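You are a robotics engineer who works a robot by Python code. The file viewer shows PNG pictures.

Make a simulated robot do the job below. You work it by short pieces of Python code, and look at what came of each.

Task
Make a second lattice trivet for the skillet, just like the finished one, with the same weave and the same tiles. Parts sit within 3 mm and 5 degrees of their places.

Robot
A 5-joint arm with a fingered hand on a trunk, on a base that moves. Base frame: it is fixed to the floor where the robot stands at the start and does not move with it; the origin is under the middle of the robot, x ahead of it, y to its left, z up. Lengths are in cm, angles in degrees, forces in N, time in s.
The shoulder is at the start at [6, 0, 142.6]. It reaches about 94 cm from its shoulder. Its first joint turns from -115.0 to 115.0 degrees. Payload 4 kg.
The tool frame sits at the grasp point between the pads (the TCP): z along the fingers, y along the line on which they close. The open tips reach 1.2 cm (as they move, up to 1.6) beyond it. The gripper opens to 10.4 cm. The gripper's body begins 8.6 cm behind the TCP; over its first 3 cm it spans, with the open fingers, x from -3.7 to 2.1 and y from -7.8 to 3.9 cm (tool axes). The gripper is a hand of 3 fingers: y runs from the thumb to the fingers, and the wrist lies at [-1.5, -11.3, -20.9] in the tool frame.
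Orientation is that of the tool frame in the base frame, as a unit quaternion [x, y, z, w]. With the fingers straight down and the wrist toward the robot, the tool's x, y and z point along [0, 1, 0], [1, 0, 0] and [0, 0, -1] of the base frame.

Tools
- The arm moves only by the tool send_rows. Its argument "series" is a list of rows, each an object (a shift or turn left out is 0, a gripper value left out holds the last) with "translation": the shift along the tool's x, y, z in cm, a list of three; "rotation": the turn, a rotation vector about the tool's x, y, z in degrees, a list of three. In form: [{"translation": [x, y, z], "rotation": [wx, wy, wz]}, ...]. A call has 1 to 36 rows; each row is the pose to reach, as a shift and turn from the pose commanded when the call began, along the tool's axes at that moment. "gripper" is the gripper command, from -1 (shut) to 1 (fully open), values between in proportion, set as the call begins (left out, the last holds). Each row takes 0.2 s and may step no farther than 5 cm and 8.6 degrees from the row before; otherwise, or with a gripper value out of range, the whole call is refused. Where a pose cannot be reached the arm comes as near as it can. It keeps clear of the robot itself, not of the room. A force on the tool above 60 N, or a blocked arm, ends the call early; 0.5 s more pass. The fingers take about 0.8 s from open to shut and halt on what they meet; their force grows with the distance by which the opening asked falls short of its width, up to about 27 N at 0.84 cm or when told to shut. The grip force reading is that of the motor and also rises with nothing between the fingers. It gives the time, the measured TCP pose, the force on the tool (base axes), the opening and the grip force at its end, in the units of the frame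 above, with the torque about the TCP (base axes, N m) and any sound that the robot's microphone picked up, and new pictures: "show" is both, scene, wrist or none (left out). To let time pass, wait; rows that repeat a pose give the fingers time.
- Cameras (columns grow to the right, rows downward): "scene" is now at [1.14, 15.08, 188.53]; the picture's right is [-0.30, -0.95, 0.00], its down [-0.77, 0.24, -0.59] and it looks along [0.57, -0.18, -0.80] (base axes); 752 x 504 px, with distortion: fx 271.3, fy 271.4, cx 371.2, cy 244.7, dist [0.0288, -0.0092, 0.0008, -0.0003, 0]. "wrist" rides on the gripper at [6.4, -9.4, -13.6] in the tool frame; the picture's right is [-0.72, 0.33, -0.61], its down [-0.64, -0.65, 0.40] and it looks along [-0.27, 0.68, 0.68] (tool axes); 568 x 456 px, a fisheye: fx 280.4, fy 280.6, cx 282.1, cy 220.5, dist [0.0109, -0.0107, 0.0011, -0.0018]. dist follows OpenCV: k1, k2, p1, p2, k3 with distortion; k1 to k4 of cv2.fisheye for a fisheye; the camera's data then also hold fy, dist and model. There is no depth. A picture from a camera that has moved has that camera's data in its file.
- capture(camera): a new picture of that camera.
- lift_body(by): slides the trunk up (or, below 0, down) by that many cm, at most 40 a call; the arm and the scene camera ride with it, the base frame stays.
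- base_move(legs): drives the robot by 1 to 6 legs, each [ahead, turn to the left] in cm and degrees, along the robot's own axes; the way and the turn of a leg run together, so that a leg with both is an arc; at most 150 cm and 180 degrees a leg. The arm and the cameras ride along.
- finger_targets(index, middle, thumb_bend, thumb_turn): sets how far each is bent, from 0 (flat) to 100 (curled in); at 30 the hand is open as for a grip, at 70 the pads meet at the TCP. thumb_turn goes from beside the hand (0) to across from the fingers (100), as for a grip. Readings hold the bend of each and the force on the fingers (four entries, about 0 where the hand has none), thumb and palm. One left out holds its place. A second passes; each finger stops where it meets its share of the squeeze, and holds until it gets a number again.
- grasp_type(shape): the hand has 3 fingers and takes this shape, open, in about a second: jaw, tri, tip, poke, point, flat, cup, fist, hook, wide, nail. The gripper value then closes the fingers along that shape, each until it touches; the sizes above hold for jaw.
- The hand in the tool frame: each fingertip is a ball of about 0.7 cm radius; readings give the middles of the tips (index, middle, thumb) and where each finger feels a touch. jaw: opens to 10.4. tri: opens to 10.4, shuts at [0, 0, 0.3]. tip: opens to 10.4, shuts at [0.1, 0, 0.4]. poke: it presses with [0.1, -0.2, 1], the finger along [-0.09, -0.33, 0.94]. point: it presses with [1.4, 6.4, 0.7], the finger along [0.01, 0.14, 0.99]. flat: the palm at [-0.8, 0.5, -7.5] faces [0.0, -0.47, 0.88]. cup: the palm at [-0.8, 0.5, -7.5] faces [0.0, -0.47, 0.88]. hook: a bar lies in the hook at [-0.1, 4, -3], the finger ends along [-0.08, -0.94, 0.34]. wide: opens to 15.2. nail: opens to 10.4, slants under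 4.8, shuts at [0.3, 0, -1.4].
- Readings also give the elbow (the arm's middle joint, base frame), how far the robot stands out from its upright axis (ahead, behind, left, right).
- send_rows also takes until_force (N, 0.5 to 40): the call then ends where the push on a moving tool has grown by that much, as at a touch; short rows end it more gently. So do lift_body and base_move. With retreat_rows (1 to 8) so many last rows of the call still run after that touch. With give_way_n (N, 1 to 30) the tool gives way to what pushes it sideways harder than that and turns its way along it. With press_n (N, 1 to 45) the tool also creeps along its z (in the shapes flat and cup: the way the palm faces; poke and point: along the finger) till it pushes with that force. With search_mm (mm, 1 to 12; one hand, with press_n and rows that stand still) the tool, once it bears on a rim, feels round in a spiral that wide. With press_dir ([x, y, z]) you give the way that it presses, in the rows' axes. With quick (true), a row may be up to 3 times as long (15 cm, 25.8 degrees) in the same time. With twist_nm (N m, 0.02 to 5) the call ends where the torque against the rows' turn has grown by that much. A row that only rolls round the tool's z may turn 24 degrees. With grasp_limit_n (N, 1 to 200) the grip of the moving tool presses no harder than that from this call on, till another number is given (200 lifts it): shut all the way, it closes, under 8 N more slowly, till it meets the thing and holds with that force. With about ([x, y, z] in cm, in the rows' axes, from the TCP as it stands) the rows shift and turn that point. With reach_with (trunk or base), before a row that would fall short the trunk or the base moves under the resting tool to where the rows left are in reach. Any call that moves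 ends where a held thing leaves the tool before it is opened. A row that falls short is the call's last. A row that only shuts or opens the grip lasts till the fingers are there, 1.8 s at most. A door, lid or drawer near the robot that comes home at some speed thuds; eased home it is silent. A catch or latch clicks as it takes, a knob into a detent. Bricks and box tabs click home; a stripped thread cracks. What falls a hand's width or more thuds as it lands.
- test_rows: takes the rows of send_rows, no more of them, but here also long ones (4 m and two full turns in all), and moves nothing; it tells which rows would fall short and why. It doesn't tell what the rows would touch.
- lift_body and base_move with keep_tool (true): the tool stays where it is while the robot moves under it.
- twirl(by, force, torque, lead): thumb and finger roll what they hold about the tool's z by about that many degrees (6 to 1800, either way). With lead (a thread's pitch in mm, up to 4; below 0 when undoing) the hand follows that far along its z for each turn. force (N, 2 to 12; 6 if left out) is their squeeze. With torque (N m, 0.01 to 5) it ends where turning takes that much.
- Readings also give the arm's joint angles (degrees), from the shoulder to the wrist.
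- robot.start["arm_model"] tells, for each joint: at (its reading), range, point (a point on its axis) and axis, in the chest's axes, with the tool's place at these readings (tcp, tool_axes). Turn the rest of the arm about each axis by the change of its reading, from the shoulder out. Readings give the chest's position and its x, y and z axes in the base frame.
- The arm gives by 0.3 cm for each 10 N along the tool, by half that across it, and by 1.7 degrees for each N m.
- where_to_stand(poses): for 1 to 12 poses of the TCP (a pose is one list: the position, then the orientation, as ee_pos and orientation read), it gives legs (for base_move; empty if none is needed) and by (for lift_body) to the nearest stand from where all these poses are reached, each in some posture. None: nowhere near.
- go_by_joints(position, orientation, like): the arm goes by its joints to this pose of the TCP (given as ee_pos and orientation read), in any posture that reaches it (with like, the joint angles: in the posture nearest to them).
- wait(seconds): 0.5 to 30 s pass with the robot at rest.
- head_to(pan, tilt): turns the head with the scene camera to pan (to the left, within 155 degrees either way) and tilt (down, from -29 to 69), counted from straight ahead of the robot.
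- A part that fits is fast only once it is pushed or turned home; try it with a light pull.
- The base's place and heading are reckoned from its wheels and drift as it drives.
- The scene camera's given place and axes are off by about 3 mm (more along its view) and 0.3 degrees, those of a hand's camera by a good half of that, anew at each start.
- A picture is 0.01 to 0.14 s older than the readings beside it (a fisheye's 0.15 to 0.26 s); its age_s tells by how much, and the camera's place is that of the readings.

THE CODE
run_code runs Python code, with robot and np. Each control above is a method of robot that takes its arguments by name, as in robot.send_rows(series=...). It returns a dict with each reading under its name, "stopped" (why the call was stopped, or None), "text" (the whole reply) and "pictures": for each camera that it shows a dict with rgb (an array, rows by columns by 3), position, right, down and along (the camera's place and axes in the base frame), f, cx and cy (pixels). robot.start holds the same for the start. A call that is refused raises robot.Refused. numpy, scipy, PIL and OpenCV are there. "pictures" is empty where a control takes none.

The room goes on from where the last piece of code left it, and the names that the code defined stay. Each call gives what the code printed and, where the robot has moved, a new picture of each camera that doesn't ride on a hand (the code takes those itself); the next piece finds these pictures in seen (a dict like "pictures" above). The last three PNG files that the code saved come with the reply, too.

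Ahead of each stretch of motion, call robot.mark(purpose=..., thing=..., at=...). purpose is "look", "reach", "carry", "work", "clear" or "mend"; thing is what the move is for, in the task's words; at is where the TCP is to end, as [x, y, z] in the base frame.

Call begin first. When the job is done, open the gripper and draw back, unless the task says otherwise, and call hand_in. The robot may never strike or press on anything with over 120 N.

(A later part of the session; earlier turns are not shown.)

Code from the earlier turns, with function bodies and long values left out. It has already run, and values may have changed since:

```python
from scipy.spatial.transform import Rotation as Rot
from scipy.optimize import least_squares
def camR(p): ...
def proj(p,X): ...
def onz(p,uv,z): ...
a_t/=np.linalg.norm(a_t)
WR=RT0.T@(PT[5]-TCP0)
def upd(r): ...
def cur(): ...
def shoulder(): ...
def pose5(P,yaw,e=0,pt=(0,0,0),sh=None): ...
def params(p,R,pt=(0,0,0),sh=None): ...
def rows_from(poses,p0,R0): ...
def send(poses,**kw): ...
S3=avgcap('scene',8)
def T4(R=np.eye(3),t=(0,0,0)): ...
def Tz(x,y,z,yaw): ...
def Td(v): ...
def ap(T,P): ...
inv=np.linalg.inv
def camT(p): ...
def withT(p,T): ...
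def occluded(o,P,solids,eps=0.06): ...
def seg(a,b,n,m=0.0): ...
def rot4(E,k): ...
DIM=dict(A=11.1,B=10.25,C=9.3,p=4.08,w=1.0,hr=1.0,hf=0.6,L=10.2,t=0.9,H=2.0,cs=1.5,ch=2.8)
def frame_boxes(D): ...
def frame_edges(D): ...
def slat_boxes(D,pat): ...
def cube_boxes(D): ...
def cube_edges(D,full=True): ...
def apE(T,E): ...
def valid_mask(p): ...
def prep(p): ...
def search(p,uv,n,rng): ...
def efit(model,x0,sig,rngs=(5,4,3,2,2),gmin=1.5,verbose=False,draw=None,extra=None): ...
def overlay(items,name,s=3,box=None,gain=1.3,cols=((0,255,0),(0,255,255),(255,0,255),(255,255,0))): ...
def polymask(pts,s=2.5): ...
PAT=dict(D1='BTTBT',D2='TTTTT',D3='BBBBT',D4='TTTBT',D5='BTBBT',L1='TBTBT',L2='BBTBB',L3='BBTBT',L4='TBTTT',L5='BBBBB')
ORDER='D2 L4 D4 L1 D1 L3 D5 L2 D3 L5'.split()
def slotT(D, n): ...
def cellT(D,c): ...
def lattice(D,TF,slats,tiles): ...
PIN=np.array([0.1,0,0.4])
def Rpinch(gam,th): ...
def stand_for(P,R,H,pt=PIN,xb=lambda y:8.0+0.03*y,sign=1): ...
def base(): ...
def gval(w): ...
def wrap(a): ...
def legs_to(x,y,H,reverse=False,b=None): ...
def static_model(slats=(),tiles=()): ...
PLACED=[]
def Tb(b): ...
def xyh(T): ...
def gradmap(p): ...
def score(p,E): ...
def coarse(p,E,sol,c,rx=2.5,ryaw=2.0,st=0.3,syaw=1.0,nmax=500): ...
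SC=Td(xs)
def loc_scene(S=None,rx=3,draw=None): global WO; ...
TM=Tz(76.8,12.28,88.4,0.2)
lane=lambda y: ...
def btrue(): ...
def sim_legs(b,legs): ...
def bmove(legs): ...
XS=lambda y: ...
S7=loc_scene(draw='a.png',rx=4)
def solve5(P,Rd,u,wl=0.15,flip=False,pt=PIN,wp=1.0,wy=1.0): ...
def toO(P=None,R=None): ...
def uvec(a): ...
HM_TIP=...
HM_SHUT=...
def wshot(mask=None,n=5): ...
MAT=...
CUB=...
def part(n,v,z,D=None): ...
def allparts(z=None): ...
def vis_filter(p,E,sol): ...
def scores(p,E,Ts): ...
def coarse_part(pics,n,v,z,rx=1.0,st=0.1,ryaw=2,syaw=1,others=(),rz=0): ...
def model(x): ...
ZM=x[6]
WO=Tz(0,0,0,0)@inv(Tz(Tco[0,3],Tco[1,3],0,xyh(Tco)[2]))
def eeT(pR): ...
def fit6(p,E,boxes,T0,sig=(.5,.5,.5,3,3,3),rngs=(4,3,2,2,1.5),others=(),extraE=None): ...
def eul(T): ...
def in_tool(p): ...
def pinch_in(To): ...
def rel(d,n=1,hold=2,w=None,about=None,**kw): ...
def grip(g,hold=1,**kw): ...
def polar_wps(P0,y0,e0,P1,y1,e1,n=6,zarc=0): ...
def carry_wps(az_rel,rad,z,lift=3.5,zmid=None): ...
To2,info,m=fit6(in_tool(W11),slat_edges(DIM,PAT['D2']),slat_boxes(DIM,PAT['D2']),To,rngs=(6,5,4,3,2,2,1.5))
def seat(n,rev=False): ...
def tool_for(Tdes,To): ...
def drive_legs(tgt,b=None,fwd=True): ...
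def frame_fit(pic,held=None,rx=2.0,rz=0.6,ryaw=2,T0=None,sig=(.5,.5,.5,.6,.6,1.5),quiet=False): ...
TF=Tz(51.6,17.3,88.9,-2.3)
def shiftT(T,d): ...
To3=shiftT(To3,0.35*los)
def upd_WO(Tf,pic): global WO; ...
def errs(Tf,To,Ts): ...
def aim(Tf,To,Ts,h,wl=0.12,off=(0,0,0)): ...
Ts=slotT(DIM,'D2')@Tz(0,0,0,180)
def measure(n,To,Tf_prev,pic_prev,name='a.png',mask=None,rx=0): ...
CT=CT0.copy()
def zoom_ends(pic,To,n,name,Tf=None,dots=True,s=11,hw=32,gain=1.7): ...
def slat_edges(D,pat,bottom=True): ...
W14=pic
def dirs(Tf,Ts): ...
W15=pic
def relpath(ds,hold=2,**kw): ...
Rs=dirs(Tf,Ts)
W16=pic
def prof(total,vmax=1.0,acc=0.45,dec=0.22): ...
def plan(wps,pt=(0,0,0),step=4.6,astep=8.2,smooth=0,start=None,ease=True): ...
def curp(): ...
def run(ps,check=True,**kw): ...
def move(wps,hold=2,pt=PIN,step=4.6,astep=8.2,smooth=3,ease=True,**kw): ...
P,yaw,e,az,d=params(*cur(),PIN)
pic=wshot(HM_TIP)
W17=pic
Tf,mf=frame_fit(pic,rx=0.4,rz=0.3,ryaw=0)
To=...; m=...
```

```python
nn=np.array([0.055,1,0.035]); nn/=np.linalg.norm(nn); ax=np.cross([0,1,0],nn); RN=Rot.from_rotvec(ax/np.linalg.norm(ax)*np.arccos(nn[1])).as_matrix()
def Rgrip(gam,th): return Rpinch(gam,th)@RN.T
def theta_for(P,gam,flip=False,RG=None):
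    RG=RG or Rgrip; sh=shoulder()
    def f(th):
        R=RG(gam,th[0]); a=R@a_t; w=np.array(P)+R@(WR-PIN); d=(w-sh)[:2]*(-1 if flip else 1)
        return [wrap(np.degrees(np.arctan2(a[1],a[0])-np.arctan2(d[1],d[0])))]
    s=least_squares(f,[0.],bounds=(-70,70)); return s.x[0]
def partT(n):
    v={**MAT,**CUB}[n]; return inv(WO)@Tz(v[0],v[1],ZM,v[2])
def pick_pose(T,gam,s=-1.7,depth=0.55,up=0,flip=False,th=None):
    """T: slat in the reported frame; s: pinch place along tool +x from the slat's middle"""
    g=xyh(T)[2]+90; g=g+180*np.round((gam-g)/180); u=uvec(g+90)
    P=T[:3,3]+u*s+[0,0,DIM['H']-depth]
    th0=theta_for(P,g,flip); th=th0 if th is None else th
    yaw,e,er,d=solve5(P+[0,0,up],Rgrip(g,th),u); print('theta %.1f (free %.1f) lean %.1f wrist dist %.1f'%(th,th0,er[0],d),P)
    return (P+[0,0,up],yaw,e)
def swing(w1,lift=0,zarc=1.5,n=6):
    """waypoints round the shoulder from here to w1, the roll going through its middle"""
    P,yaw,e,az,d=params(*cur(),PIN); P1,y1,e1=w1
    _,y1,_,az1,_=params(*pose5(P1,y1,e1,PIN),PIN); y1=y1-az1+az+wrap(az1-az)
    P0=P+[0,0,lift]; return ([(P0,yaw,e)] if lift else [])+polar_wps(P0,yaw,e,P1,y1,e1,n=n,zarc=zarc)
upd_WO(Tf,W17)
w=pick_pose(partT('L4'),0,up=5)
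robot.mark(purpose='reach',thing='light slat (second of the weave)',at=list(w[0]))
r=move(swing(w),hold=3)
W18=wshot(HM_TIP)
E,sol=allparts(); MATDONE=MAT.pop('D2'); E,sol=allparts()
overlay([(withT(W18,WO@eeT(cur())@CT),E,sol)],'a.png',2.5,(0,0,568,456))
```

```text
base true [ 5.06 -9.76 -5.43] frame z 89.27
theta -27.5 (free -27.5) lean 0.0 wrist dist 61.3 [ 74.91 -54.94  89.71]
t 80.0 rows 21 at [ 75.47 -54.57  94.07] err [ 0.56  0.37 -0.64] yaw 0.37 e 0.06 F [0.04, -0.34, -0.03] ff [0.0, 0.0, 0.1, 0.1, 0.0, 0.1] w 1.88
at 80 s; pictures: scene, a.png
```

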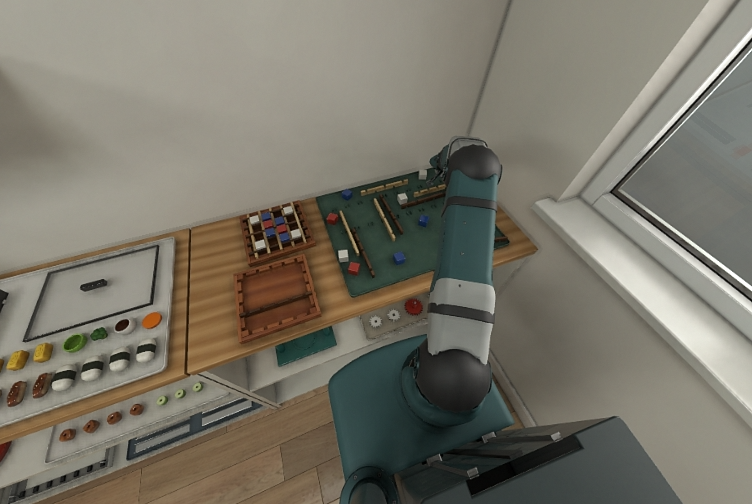

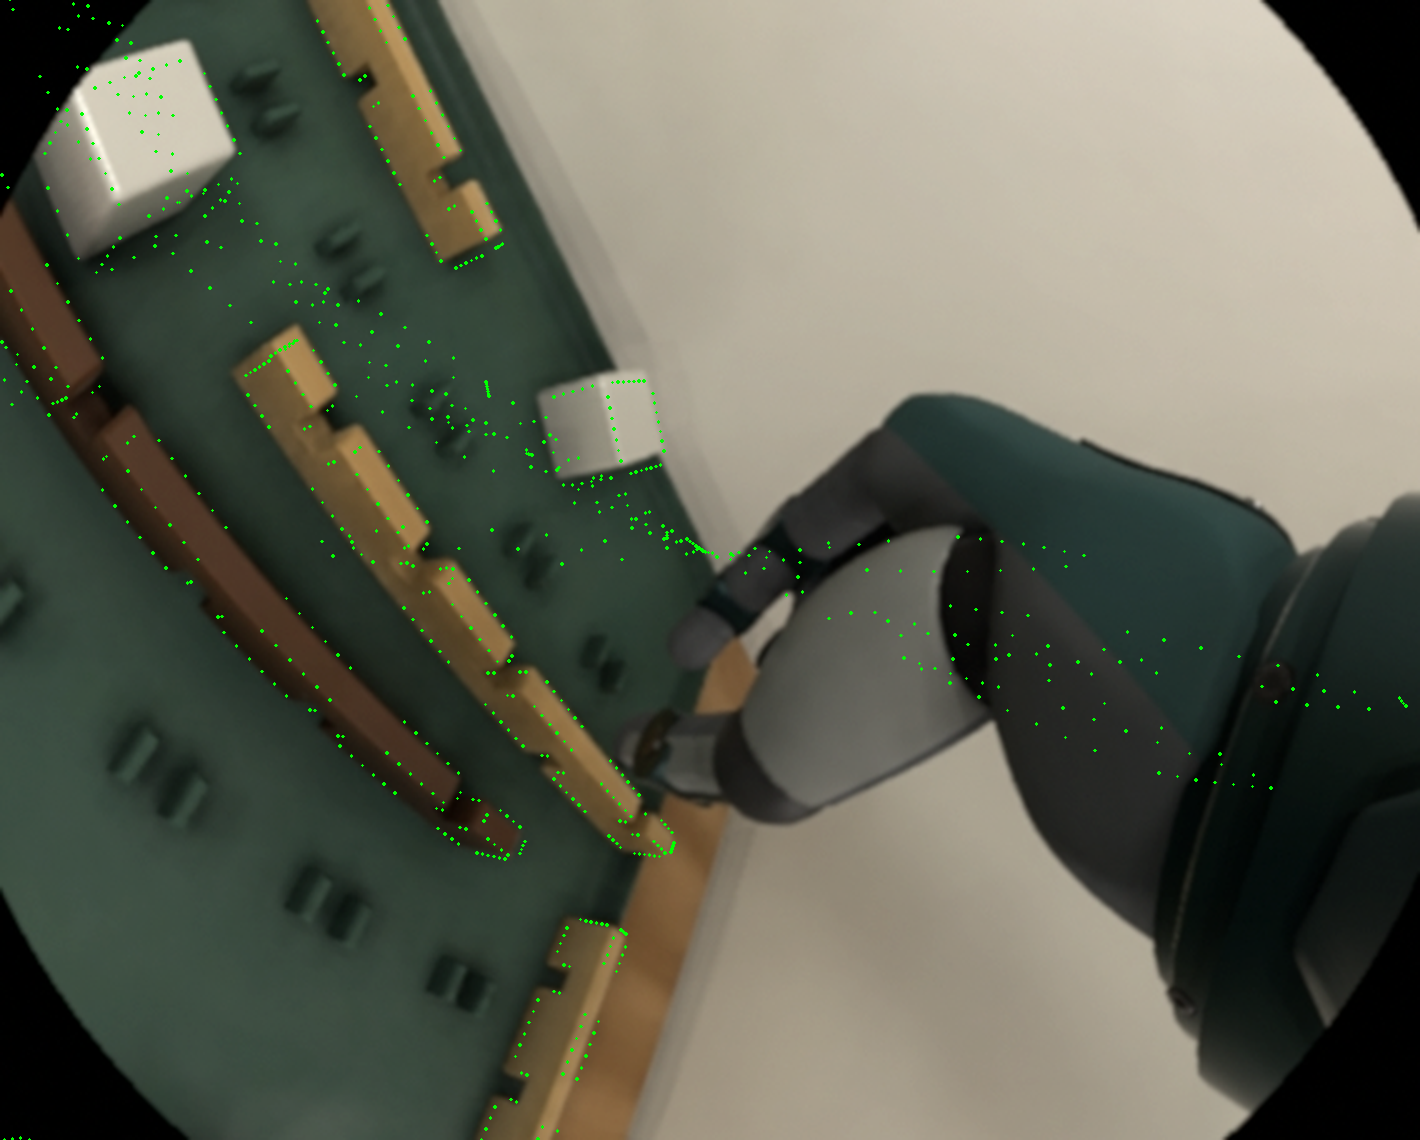

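```python
_proj0=proj
def proj(p,X):
    X=np.array(X,float).reshape(-1,3); uv=_proj0(p,X); c=(X-p['position'])@camR(p)
    bad=c[:,2]<np.cos(1.25)*np.linalg.norm(c,axis=1); uv[bad]=-1000+c[bad,:2]; return uv
def geom(n): return (slat_edges(DIM,PAT[n]),slat_boxes(DIM,PAT[n])) if n in PAT else (cube_edges(DIM),cube_boxes(DIM))
def find_part(n,pic,T0=None,rx=1.0,rz=0.4,ryaw=None,name='a.png'):
    """pose of a part standing on the mat, in the reported frame"""
    Te=eeT(pic['ee']); p=withT(pic,Te@CT); T0=partT(n) if T0 is None else T0; E,bx=geom(n)
    oth=[(partT(k),geom(k)[1]) for k in list(MAT)+list(CUB) if k!=n and np.linalg.norm(partT(k)[:2,3]-T0[:2,3])<22]
    Ev=apE(inv(T0),vis_filter(p,apE(T0,E),[(T0,bx)]+oth)); ry=(np.arange(-1.5,1.6,.75) if n in PAT else np.arange(-9,9.1,3)) if ryaw is None else ryaw
    G=np.array([(dx,dy,dz,yw) for dx in np.arange(-rx,rx+.01,0.125) for dy in np.arange(-rx,rx+.01,0.125) for dz in np.arange(-rz,rz+.01,0.2) for yw in ry])
    Ts=np.array([T0@Tz(*g) for g in G]); s=np.concatenate([scores(p,Ev,Ts[i:i+1500]) for i in range(0,len(G),1500)]); idx=[]
    for i in np.argsort(-s)[:300]:
        if all(np.abs((G[i]-G[j])*[1,1,1,.15]).max()>0.3 for j in idx): idx.append(i)
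        if len(idx)>=4: break
    out=[]
    for i in idx:
        T,info,m=fit6(p,E,bx,Ts[i],sig=(.5,.5,.3,.3,.3,3),rngs=(4,3,2,2,1.5),others=oth); out.append((score(p,vis_filter(*m[0])),T,info,m))
    s,T,info,m=max(out,key=lambda o:o[0]); print(n,'score %.2f inl %.2f n %d'%(s,info['inl'],info['n']),T[:3,3],eul(T),'moved',(inv(T0)@T)[:3,3])
    if name: overlay(m,name,gain=1.5)
    return T
def descend(w,g=None,uf=2.5):
    return move([w],hold=3,step=0.6,until_force=uf,**({} if g is None else {'gripper':g}))
def in_hand(n,To,mask=None,name='a.png',rngs=(4,3,2,2,1.5),sig=(.3,.3,.3,3,3,3),search_=None):
    pic=wshot(HM_SHUT if mask is None else mask); E,bx=geom(n); p=in_tool(pic)
    if search_ is not None:
        c=ap(inv(To),PIN); Ev=apE(inv(To),vis_filter(p,apE(To,E),[(To,bx)])); a,b=search_
        Ts=[To@T4(t=c+[dx,dy,dz])@Td([0,0,0,0,pt_,yw])@T4(t=-c) for pt_ in np.arange(-a,a+.01,0.75) for yw in np.arange(-b,b+.01,0.75) for dx in (-.2,0,.2) for dy in (-.1,0,.1) for dz in (-.15,0,.15)]
        s=np.concatenate([scores(p,Ev,Ts[i:i+1500]) for i in range(0,len(Ts),1500)]); To=Ts[int(s.argmax())]
    To,info,m=fit6(p,E,bx,To,rngs=rngs,sig=sig)
    print('in hand: score %.2f inl %.2f n %d'%(score(p,vis_filter(*m[0])),info['inl'],info['n']),'pinch in part',pinch_in(To),'world angles',eul(eeT(cur())@To))
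    if name: overlay(m,name,gain=1.5)
    return To,pic
T=find_part('L4',W18,name='b.png')
w=pick_pose(T,0,depth=0.6)
robot.mark(purpose='reach',thing='light slat (second of the weave)',at=list(w[0]))
r=descend(w)
To,W19=in_hand('L4',inv(eeT(cur()))@T,search_=(0,0),sig=(.3,.3,.3,.5,.5,1))
```

```text
L4 score 0.74 inl 0.92 n 136 [ 74.93 -52.92  88.39] [ 0.23  0.07 86.98] moved [0.32 0.07 0.03]
theta -27.0 (free -27.0) lean 0.0 wrist dist 61.7 [ 74.84 -54.62  89.69]
t 83.1 rows 11 at [ 74.79 -54.61  89.84] err [-0.05  0.    0.15] yaw -0.13 e -0.19 F [-0.19, -0.13, 0.36] ff [0.0, 0.0, 0.0, 0.0, 0.0, 0.1] w 1.88
in hand: score 0.74 inl 0.94 n 83 pinch in part [-1.63 -0.04  1.25] world angles [ 0.56 -0.33 87.2 ]
at 83 s; pictures: scene, b.png, a.png
```

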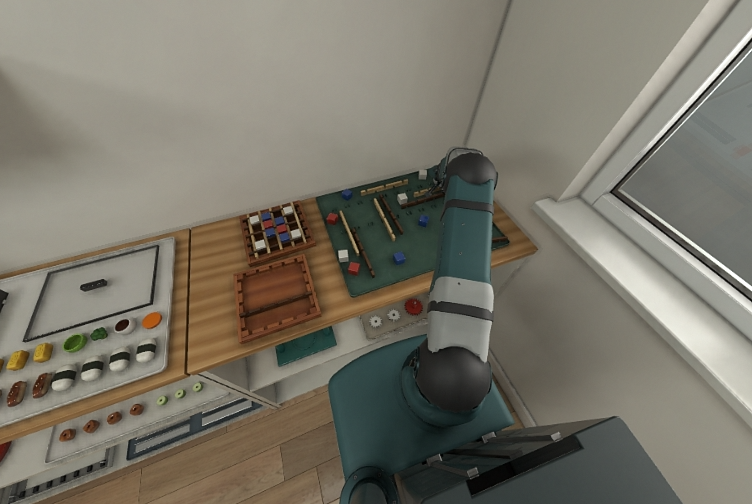

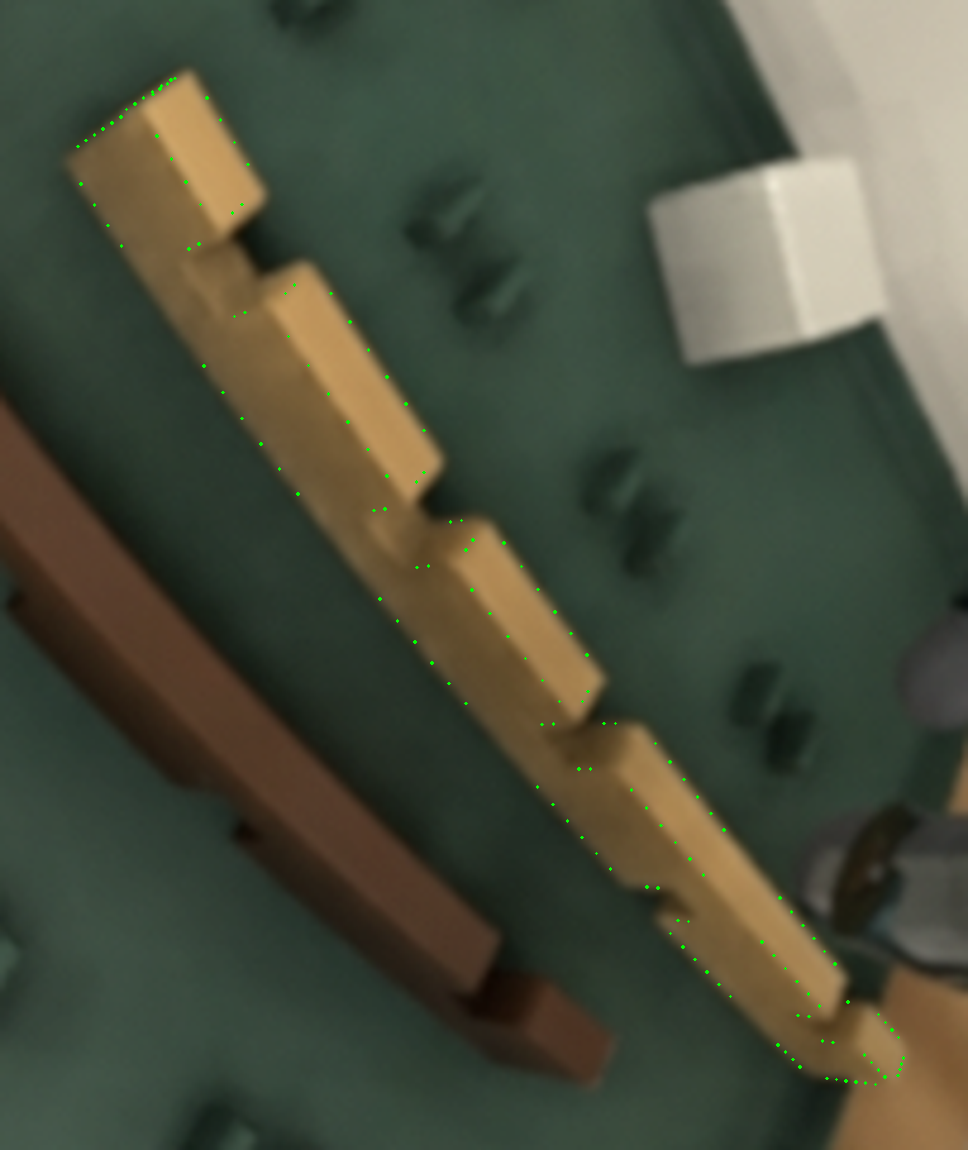

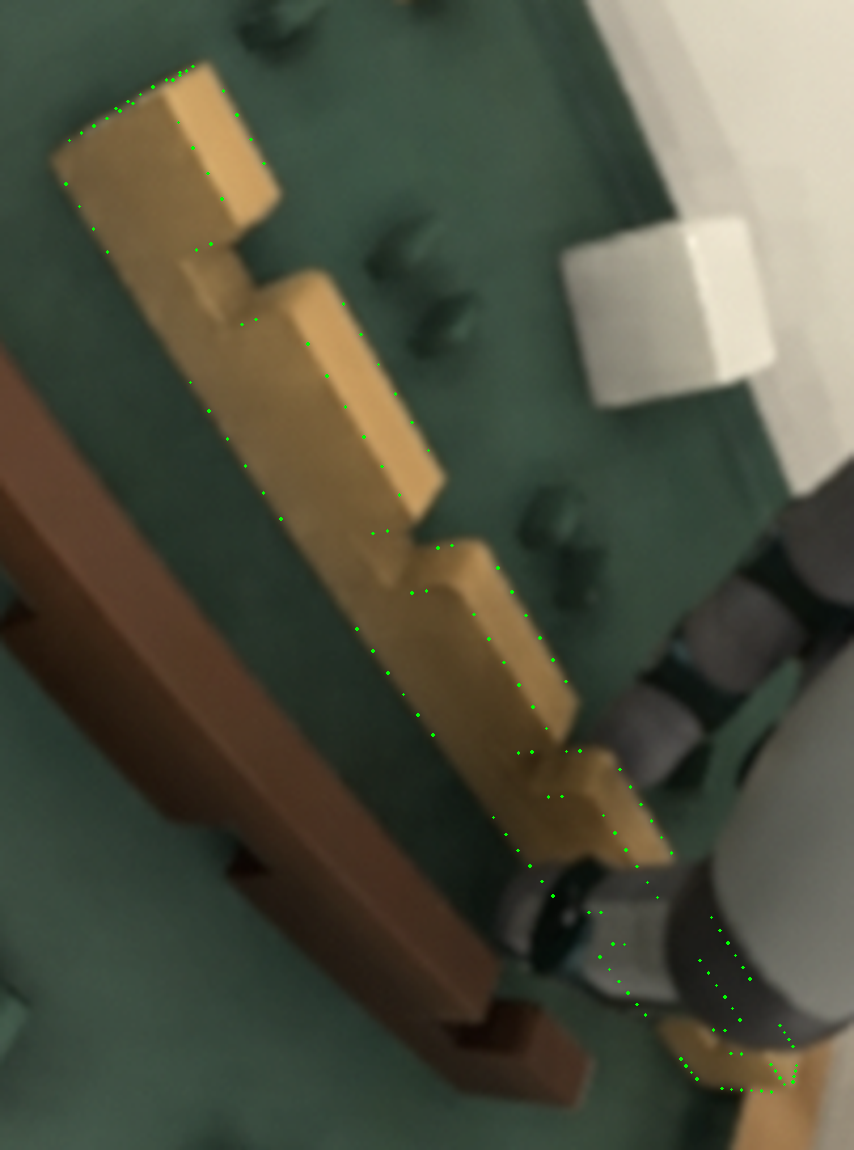

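```python
def pivot_wp(C,thh,alpha,arm=(8.61,1.25),dz=0):
    a=np.radians(alpha); hh=arm[0]*np.cos(a)-arm[1]*np.sin(a); vv=arm[0]*np.sin(a)+arm[1]*np.cos(a); sh=shoulder()
    def geo(g):
        R=Rgrip(g,thh); return np.array(C)+uvec(g+90)*hh+[0,0,vv+dz],R
    def f(g):
        P,R=geo(g[0]); a_=R@a_t; d=P+R@(WR-PIN)-sh; return [wrap(np.degrees(np.arctan2(a_[1],a_[0])-np.arctan2(d[1],d[0])))]
    g=least_squares(f,[np.degrees(np.arctan2(C[1]-sh[1],C[0]-sh[0]))-thh]).x[0]; P,R=geo(g)
    _,yaw,e,az,d=params(P-R@PIN,R,PIN); return (P,yaw,e),g+90
r=grip(-1,grasp_limit_n=14)
To,W20=in_hand('L4',To,search_=(1.5,3),name=None)
C=ap(inv(WO),[51,-34,88.4])
for thh in (-10,0,20,40,52): print(thh,pivot_wp(C,thh,20))
w0,_=pivot_wp(C,-13,14,dz=1.5)
P,yaw,e,_,_=params(*cur(),PIN)
wps=[(P+[0,0,5.5],yaw,e),(w0[0]+[4,-4,2.5],w0[1]+8,w0[2]+3),w0]
robot.mark(purpose='carry',thing='light slat (second of the weave)',at=list(w0[0]))
r=move(wps,hold=2,smooth=2.5)
To,W21=in_hand('L4',To,search_=(3,3))
print('low corner',ap(eeT(cur())@To,[-DIM['L'],0,0]),C)
```

```text
t 84.6 None w 0.57 gf 13.3 ff [12.0, 0.1, 0.0, 0.1, 12.0, 0.0] tips [[0.15, 0.83, 0.34], [-0.94, -0.28, -5.18], [0.01, -0.88, 0.18]] F [-0.01, 0.07, 0.22]
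in hand: score 0.73 inl 0.94 n 84 pinch in part [-1.66 -0.1   1.17] world angles [ 2.41 -0.35 87.25]
-10 ((array([ 53.87, -27.5 ,  92.52]), np.float64(-7.364135320771027), np.float64(40.585241911297715)), np.float64(82.2510732089962))
0 ((array([ 55.54, -27.92,  92.52]), np.float64(-23.82511487261226), np.float64(39.00314030707706)), np.float64(69.3402564866891))
20 ((array([ 58.43, -29.85,  92.52]), np.float64(-57.10074085187165), np.float64(42.114970331557465)), np.float64(43.17708946970549))
40 ((array([ 59.81, -31.92,  92.52]), np.float64(-83.29110283368023), np.float64(51.90132203578039)), np.float64(24.443439546608587))
52 ((array([ 60.15, -32.8 ,  92.52]), np.float64(-95.15387298464482), np.float64(59.66469281701563)), np.float64(17.407432438300745))
t 87.6 rows 12 at [ 53.21 -27.22  93.16] err [-0.16 -0.17 -0.04] yaw 0.18 e -0.28 F [-0.32, 0.0, -0.29] ff [11.9, 0.0, 0.0, 0.0, 11.8, 0.0] w 0.57
in hand: score 0.81 inl 0.91 n 88 pinch in part [-1.66 -0.11  1.18] world angles [  2.58 -12.97  86.69]
low corner [ 52.58 -35.3   90.08] [ 52.84 -35.09  88.4 ]
at 88 s; pictures: scene, a.png
```

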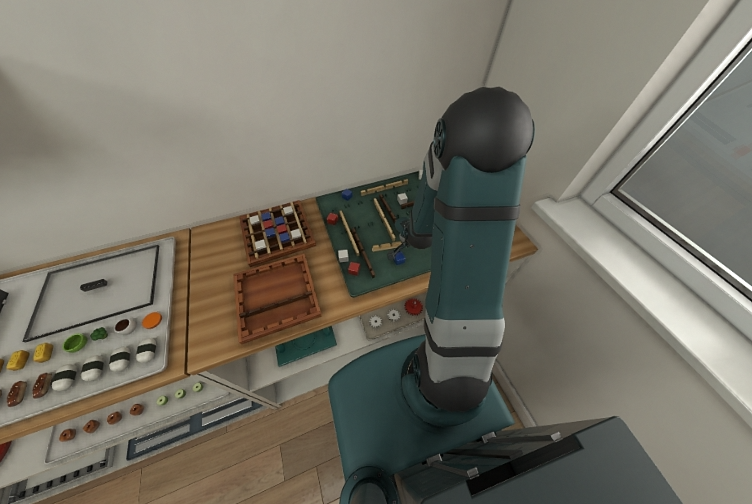

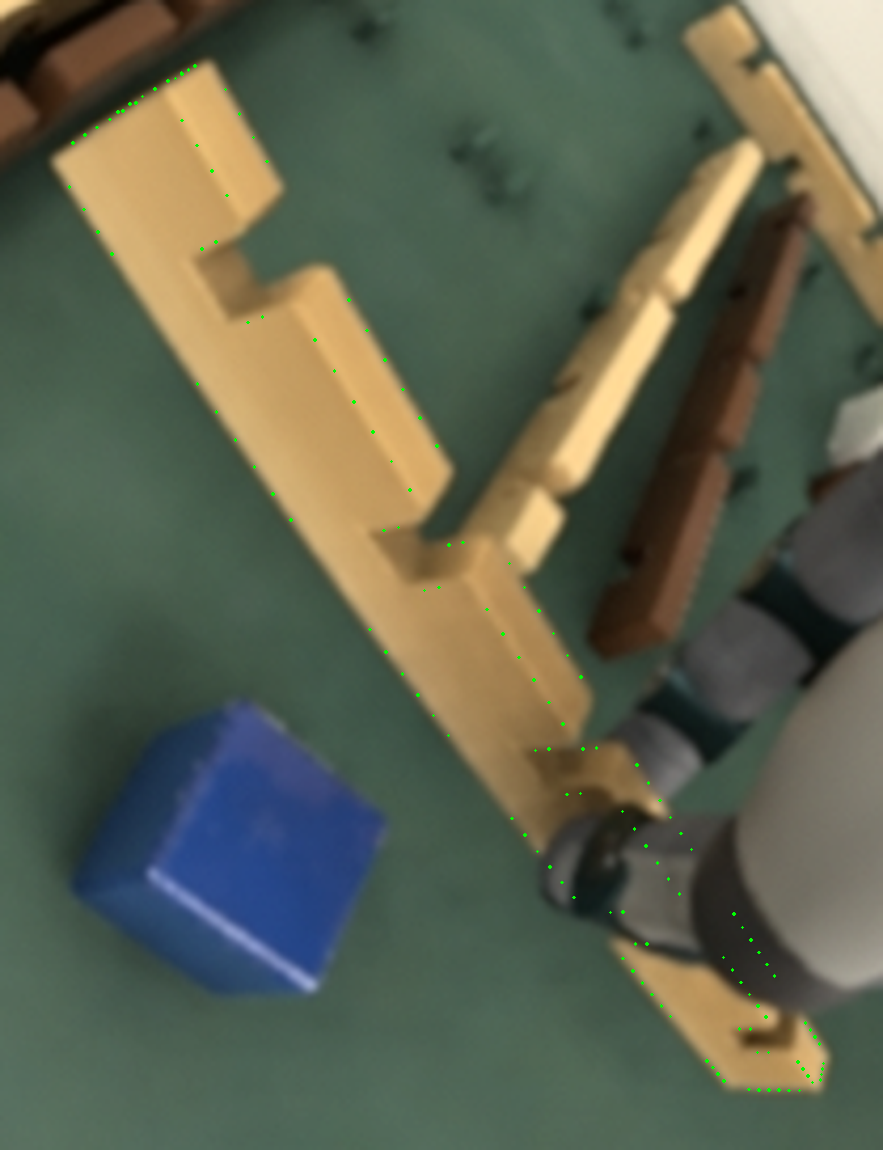

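```python
wps=[pivot_wp(C,thh,20)[0] for thh in (-7,0,8,16,24,32,40,46,52)]
robot.mark(purpose='work',thing='light slat (swivel it in the pinch)',at=list(wps[-1][0]))
r=move(wps,hold=1,smooth=0.5,step=1.5,astep=6,until_force=4)
c=ap(inv(To),PIN)
Tg=To@T4(t=c)@Td([0,0,0,0,59,0])@T4(t=-c)
print(eul(eeT(cur())@Tg))
To,W22=in_hand('L4',Tg,search_=(6,4))
print('low corner',ap(eeT(cur())@To,[-DIM['L'],0,0]),C,'theta in hand',np.degrees(np.arctan2(To[2,0],To[0,0])))
```

```text
t 92.7 rows 20 at [ 60.23 -32.72  92.66] err [0.08 0.08 0.14] yaw -0.48 e 0.48 F [0.4, 1.1, 1.0] ff [11.8, 0.0, 0.0, 0.1, 11.9, 0.0] w 0.58
[  0.15 -19.76  19.51]
in hand: score 0.75 inl 0.97 n 92 pinch in part [-1.55  0.    1.29] world angles [  4.84 -20.98  16.57]
low corner [ 52.86 -34.8   88.35] [ 52.84 -35.09  88.4 ] theta in hand 31.72827452741511
at 93 s; pictures: scene, a.png
```

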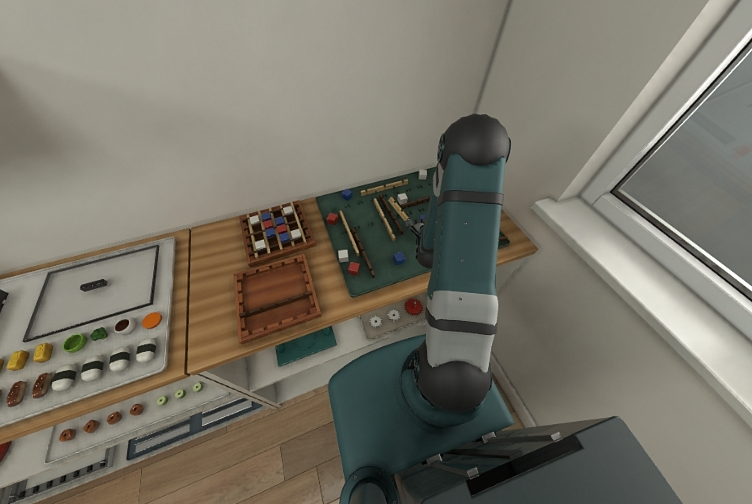

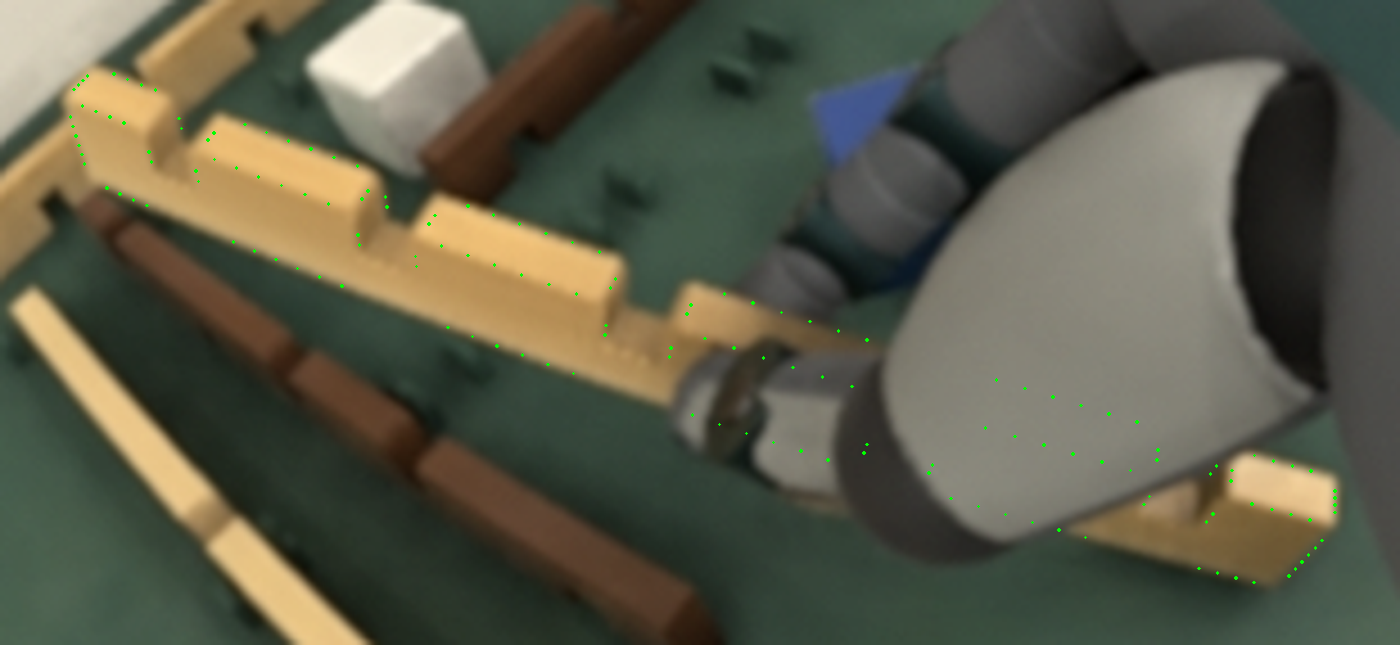

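```python
def level_wp(To,az_rel,rad,z):
    """carry pose: the held part level, pinch at az_rel from the heading"""
    sh=shoulder(); P=np.r_[sh[:2]+rad*uvec(base()[2]+az_rel)[:2],z]
    def f(g):
        R=Tz(0,0,0,g[0])[:3,:3]@To[:3,:3].T; a_=R@a_t; d=P+R@(WR-PIN)-sh; return [wrap(np.degrees(np.arctan2(a_[1],a_[0])-np.arctan2(d[1],d[0])))]
    g=min([least_squares(f,[g0]) for g0 in (0,120,-120)],key=lambda s:s.cost).x[0]; R=Tz(0,0,0,g)[:3,:3]@To[:3,:3].T
    _,yaw,e,az,d=params(P-R@PIN,R,PIN); return (P,yaw,e)
w=level_wp(To,-42,55,98); P,yaw,e,_,_=params(*cur(),PIN)
robot.mark(purpose='carry',thing='light slat (second of the weave)',at=list(w[0]))
r=move([(P+[0,0,2.5],yaw+3,e-2),w],hold=2,smooth=2)
To,W23=in_hand('L4',To,search_=(3,3))
S7w=withT(S7,Tz(-1.14,0.18,0,0.2)@camT(S7)@SC)
print('card',onz(S7w,[(108,315),(0,356)],89),'red box',onz(S7w,[(93,342),(85,430)],92),'tray',onz(S7w,[(355,310),(312,210)],89))
P,Rd=tool_for(seat('L4'),To); st=stand_for(P,Rd,-10,xb=XS); print(P,st)
```

```text
t 95.0 rows 9 at [ 49.44 -51.92  97.83] err [-0.09 -0.1  -0.17] yaw 0.36 e -0.26 F [-0.44, 0.05, 0.05] ff [11.7, 0.0, 0.0, 0.0, 11.7, 0.0] w 0.58
in hand: score 0.76 inl 0.89 n 95 pinch in part [-1.55  0.    1.27] world angles [ 0.18 -7.81  9.6 ]
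card [[ 73.67 110.47  89.  ]
 [ 73.9  134.7   89.  ]] red box [[ 64.61 111.44  92.  ]
 [ 43.56 111.64  92.  ]] tray [[42.09 47.93 89.  ]
 [85.94 44.99 89.  ]]
[49.89 13.36 90.47] (array([10.33, 97.6 ]), np.float64(-70.14543312886823), np.float64(73.55641089206385), np.float64(108.20422997015805))
at 95 s; pictures: scene, a.png
```

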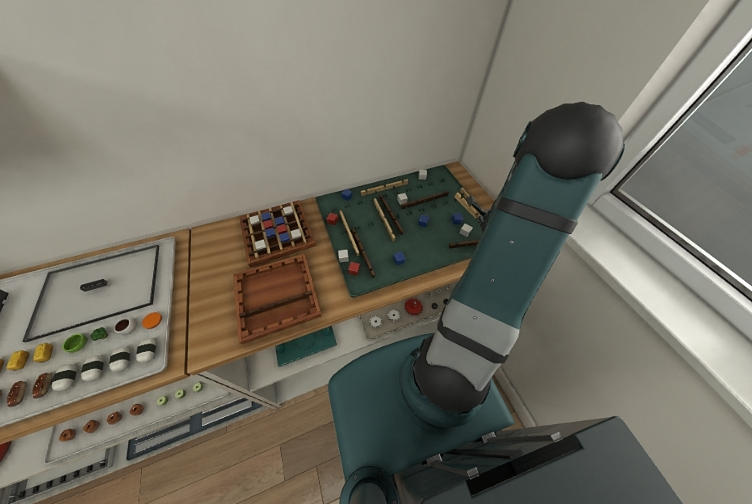

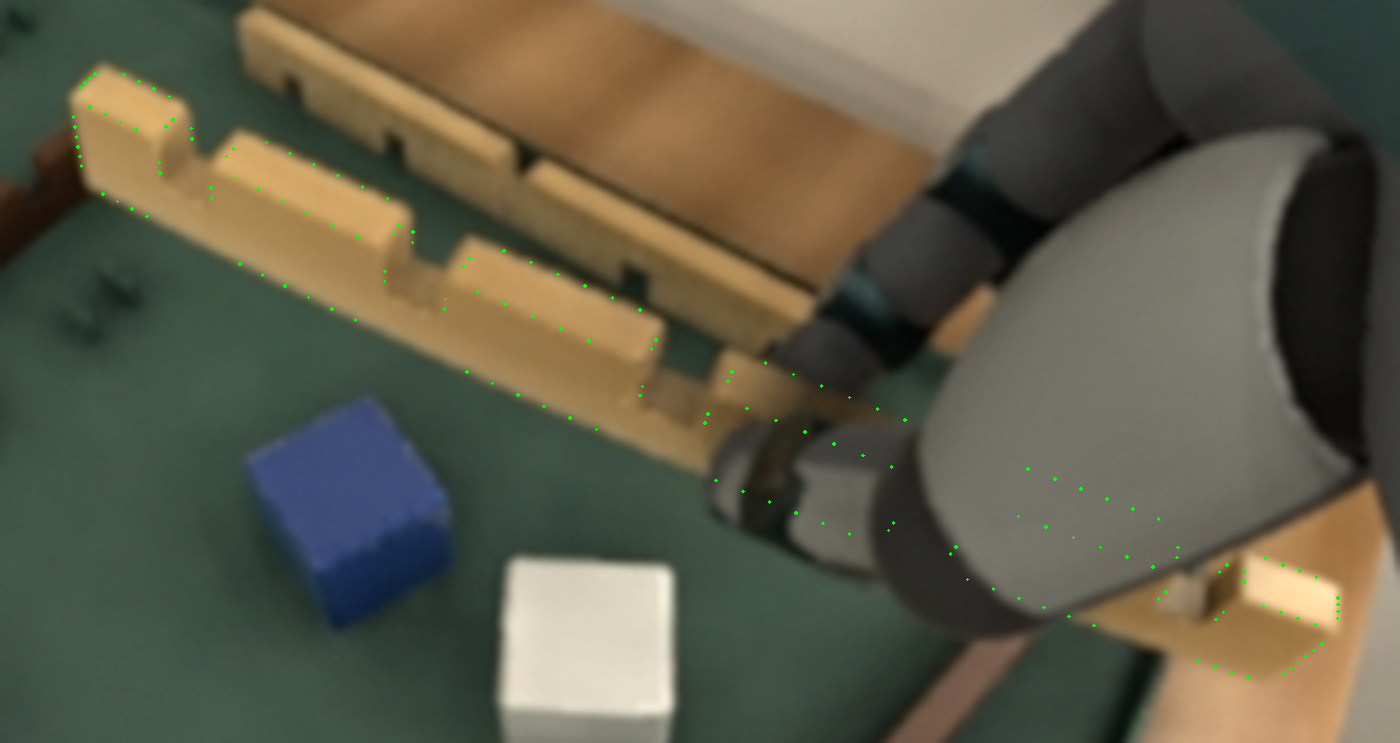

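```python
def thin(To): return np.degrees(np.arctan2(To[2,0],To[0,0]))
print('theta',thin(To),'normal',-To[:3,1])
C=ap(inv(WO),[49,-35,88.4]); arm=(8.69,1.27)
w0,_=pivot_wp(C,32,8,arm,dz=2.2)
wps=[w0]+[pivot_wp(C,thh,14,arm,dz=dz)[0] for thh,dz in ((36,.7),(39,0),(46,0),(52,0),(58,0))]
robot.mark(purpose='mend',thing='light slat (swivel it further in the pinch)',at=list(wps[-1][0]))
r=move([w0],hold=1)
r=move(wps[1:],hold=0,smooth=0.5,step=1.2,astep=5,until_force=4)
c=ap(inv(To),PIN); Tg=To@T4(t=c)@Td([0,0,0,0,12,0])@T4(t=-c)
w=level_wp(Tg,-30,52,98); P,yaw,e,_,_=params(*cur(),PIN)
robot.mark(purpose='carry',thing='light slat (second of the weave)',at=list(w[0]))
r=move([(P+[0,0,2.5],yaw+3,e-2),w],hold=2,smooth=2)
To,W24=in_hand('L4',Tg,search_=(6,4)); print('theta',thin(To),'normal',-To[:3,1])
P,Rd=tool_for(seat('L4'),To); st=stand_for(P,Rd,-10,xb=XS); print(P,st)
```

```text
theta 23.389627120729354 normal [0.02 0.99 0.11]
t 97.5 rows 9 at [ 58.65 -32.19  93.24] err [ 0.48 -0.26  0.18] yaw -0.18 e 0.07 F [0.0, -0.6, 0.8] ff [11.6, 0.0, 0.0, 0.1, 11.5, 0.0] w 0.57
t 100.1 rows 10 at [ 58.43 -34.02  91.83] err [-0.32  0.23  0.1 ] yaw -0.01 e 0.03 F [0.3, 0.4, 1.5] ff [11.5, 0.0, 0.0, 0.1, 11.5, 0.0] w 0.52
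t 102.2 rows 7 at [ 54.76 -41.51  98.11] err [-0.06  0.01  0.11] yaw 0.22 e 0.05 F [-0.28, 0.29, -0.44] ff [11.5, 0.0, 0.1, 0.1, 11.5, 0.0] w 0.52
in hand: score 0.77 inl 0.91 n 93 pinch in part [-1.57 -0.02  1.3 ] world angles [-0.75 -0.38 18.59]
theta 34.90818821724 normal [0.02 0.99 0.1 ]
[49.87 13.33 90.5 ] (array([ 9.44, 68.94]), np.float64(-61.08864303943187), np.float64(46.41629679570679), np.float64(106.18555946878593))
at 102 s; pictures: scene, a.png
```

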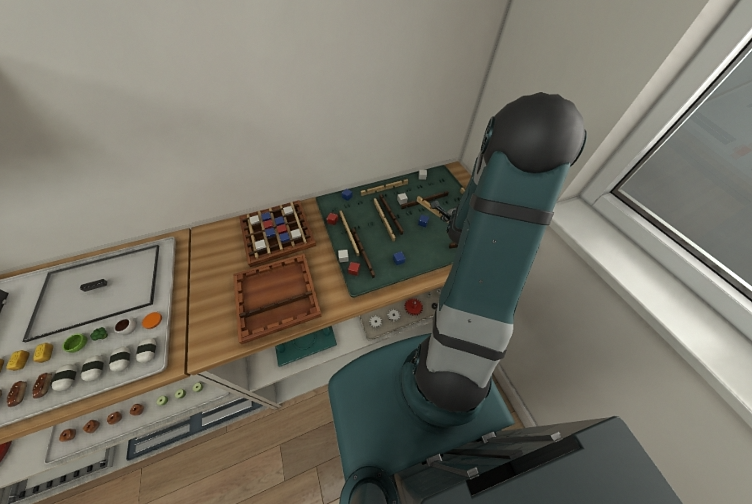

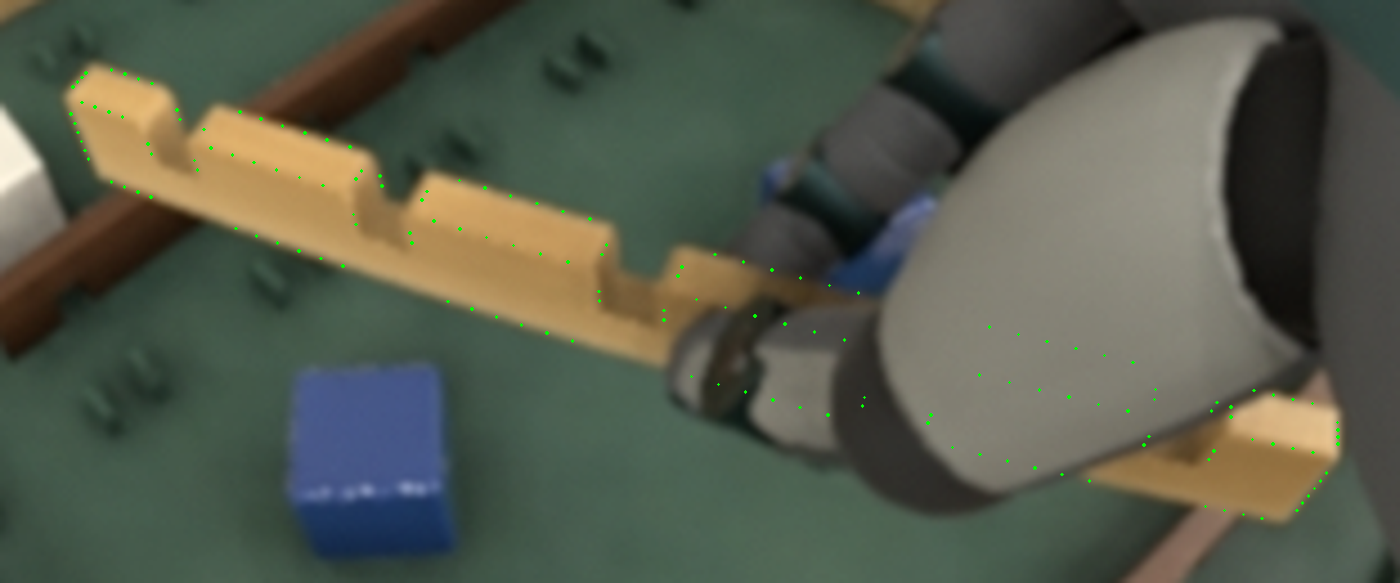

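```python
def drive_legs(tgt,Hl=None,b=None):
    b=btrue() if b is None else b; ln=lambda y:2.9+0.031*y
    if Hl is None: Hl=88.2 if tgt[1]>b[1] else -91.8
    def legs(v): return [[v[0],wrap(Hl-b[2])],[v[1],0],[v[2],wrap(tgt[2]-Hl)]]
    def res(v):
        m=sim_legs(b,legs(v)[:1]); return np.r_[sim_legs(b,legs(v))[:2]-tgt[:2],m[0]-ln(m[1])]
    v=least_squares(res,[-7,abs(tgt[1]-b[1]),7]).x; return legs(v)
def drive(tgt,Hl=None):
    global WO
    legs=drive_legs(np.array(tgt,float),Hl); b0=btrue(); r=bmove(legs)
    if not r['stopped']:
        pl=sim_legs(b0,legs); od=btrue(); dh=wrap(pl[2]-b0[2])
        est=np.r_[.5*(pl[:2]+od[:2]),od[2]+0.02*dh]; WO=Tb(est)@inv(Tb(base()))
    return r
robot.mark(purpose='carry',thing='light slat (second of the weave)',at=list(toO(P)[0]))
r=drive(np.r_[st[0],-15])
S=loc_scene(draw='a.png',rx=4)
```

```text
legs [[-3.8, 93.6], [77.6, 0.0], [6.4, -103.2]] stopped None plan [  9.44  68.94 -15.  ] odo [ 11.92  69.77 -17.43]
loc score 0.31 inl 0.75 WO [-3.76 -0.95  2.25] base true [  8.48  68.71 -15.85]
at 115 s; pictures: scene, a.png
```

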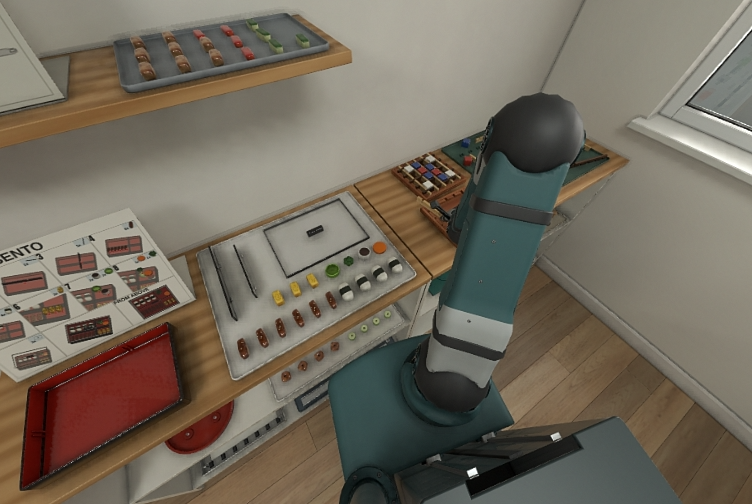

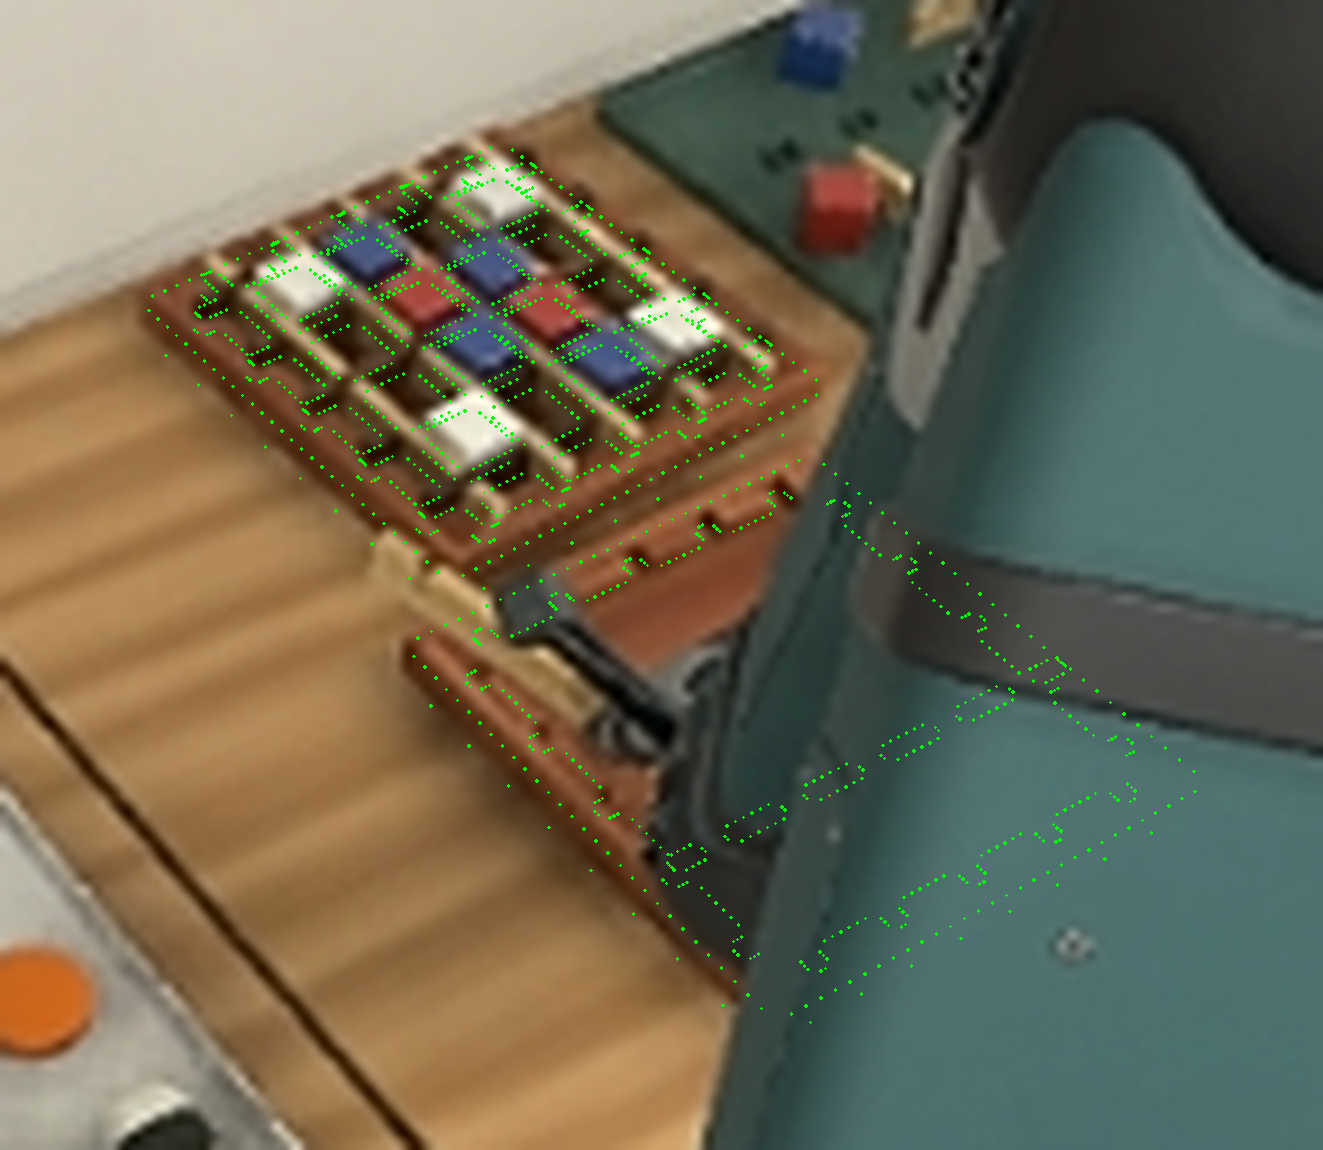

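```python
TM[2,3]=89.2
E,sol=static_model(); xs,info=efit(lambda x:[(withT(S3,camT(S3)@Td(x)),E,sol)],[0,0,0,0,0,0],[.5,.5,.8,.3,.3,.3],rngs=(3,2,2,1.5,1.5),verbose=True); print(xs); SC=Td(xs)
loc_scene(S,rx=2)
def goto_above(n,To,rev=False,h=4.5,**kw):
    Ts=slotT(DIM,n)@Tz(0,0,0,180 if rev else 0); Tf=inv(eeT(cur()))@inv(WO)@TF
    w=aim(Tf,To,Ts,h); robot.mark(purpose='carry',thing=NAME[n],at=list(w[0])); move(swing(w,zarc=0.5,n=3),hold=3,**kw); return Ts
NAME={n:('dark' if n[0]=='D' else 'light')+' slat (number %d of the weave)'%(i+1) for i,n in enumerate(ORDER)}
def measure(n,To,Ts,Tf_prev=None,pic_prev=None,name='a.png',pitch=0):
    To,pic=in_hand(n,To,name=None,search_=(pitch,1.5) if pitch else None,rngs=(3,2,2,1.5),sig=(.15,.15,.15,2,1.5,1.5))
    held=(To,geom(n)[1])
    if Tf_prev is None: Tf,mf=frame_fit(pic,held,rx=1.6,rz=0.3,ryaw=2); upd_WO(Tf,pic)
    else: Tf,mf=frame_fit(pic,held,rx=0.4,rz=0.3,ryaw=0,T0=inv(eeT(pic['ee']))@eeT(pic_prev['ee'])@Tf_prev)
    E,sol=mf[0][1],mf[0][2]
    def md(x):
        T=To@Td(x); return [(in_tool(pic),apE(T,geom(n)[0]),[(T,geom(n)[1])]+sol[:-1])]
    x,info=efit(md,np.zeros(6),(.15,.15,.15,2,1.5,1.5),rngs=(2,1.5,1.5)); m=md(x); To=To@Td(x)
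    if name: overlay(mf+m,name,gain=1.25)
    D_=errs(Tf,To,Ts); return To,Tf,pic,D_
Ts=goto_above('L4',To)
To,Tf,pic,D_=measure('L4',To,Ts,pitch=2)
```

```text
n 1604 med 0.22 inl 0.88
[ 0.21  0.59 -1.24  0.3   0.14  0.1 ]
loc score 0.35 inl 0.77 WO [-4.16  0.04  1.78] base true [  8.66  69.6  -16.32]
aim: lean 1.44 pitch -0.03 yaw 0.05, wrist dist 47.6
t 117.3 rows 8 at [54.26 11.58 95.01] err [-0.16  0.    0.01] yaw -0.26 e 0.32 F [-0.32, -0.1, -0.37] ff [11.2, 0.0, 0.0, 0.0, 11.1, 0.0] w 0.51
in hand: score 0.70 inl 0.88 n 83 pinch in part [-1.78  0.03  1.3 ] world angles [ 1.39  1.05 -5.13]
frame: score 0.75 inl 0.81 n 225 odo [56.34 15.64 89.28] [-0.07 -0.17 -3.62]
base true [  9.01  69.82 -16.78] frame z 89.28
slat vs slot: along -0.052 | +end side -0.489 up 4.18 | -end side 0.048 up 4.61 | lean 1.5
at 117 s; pictures: scene, a.png
```

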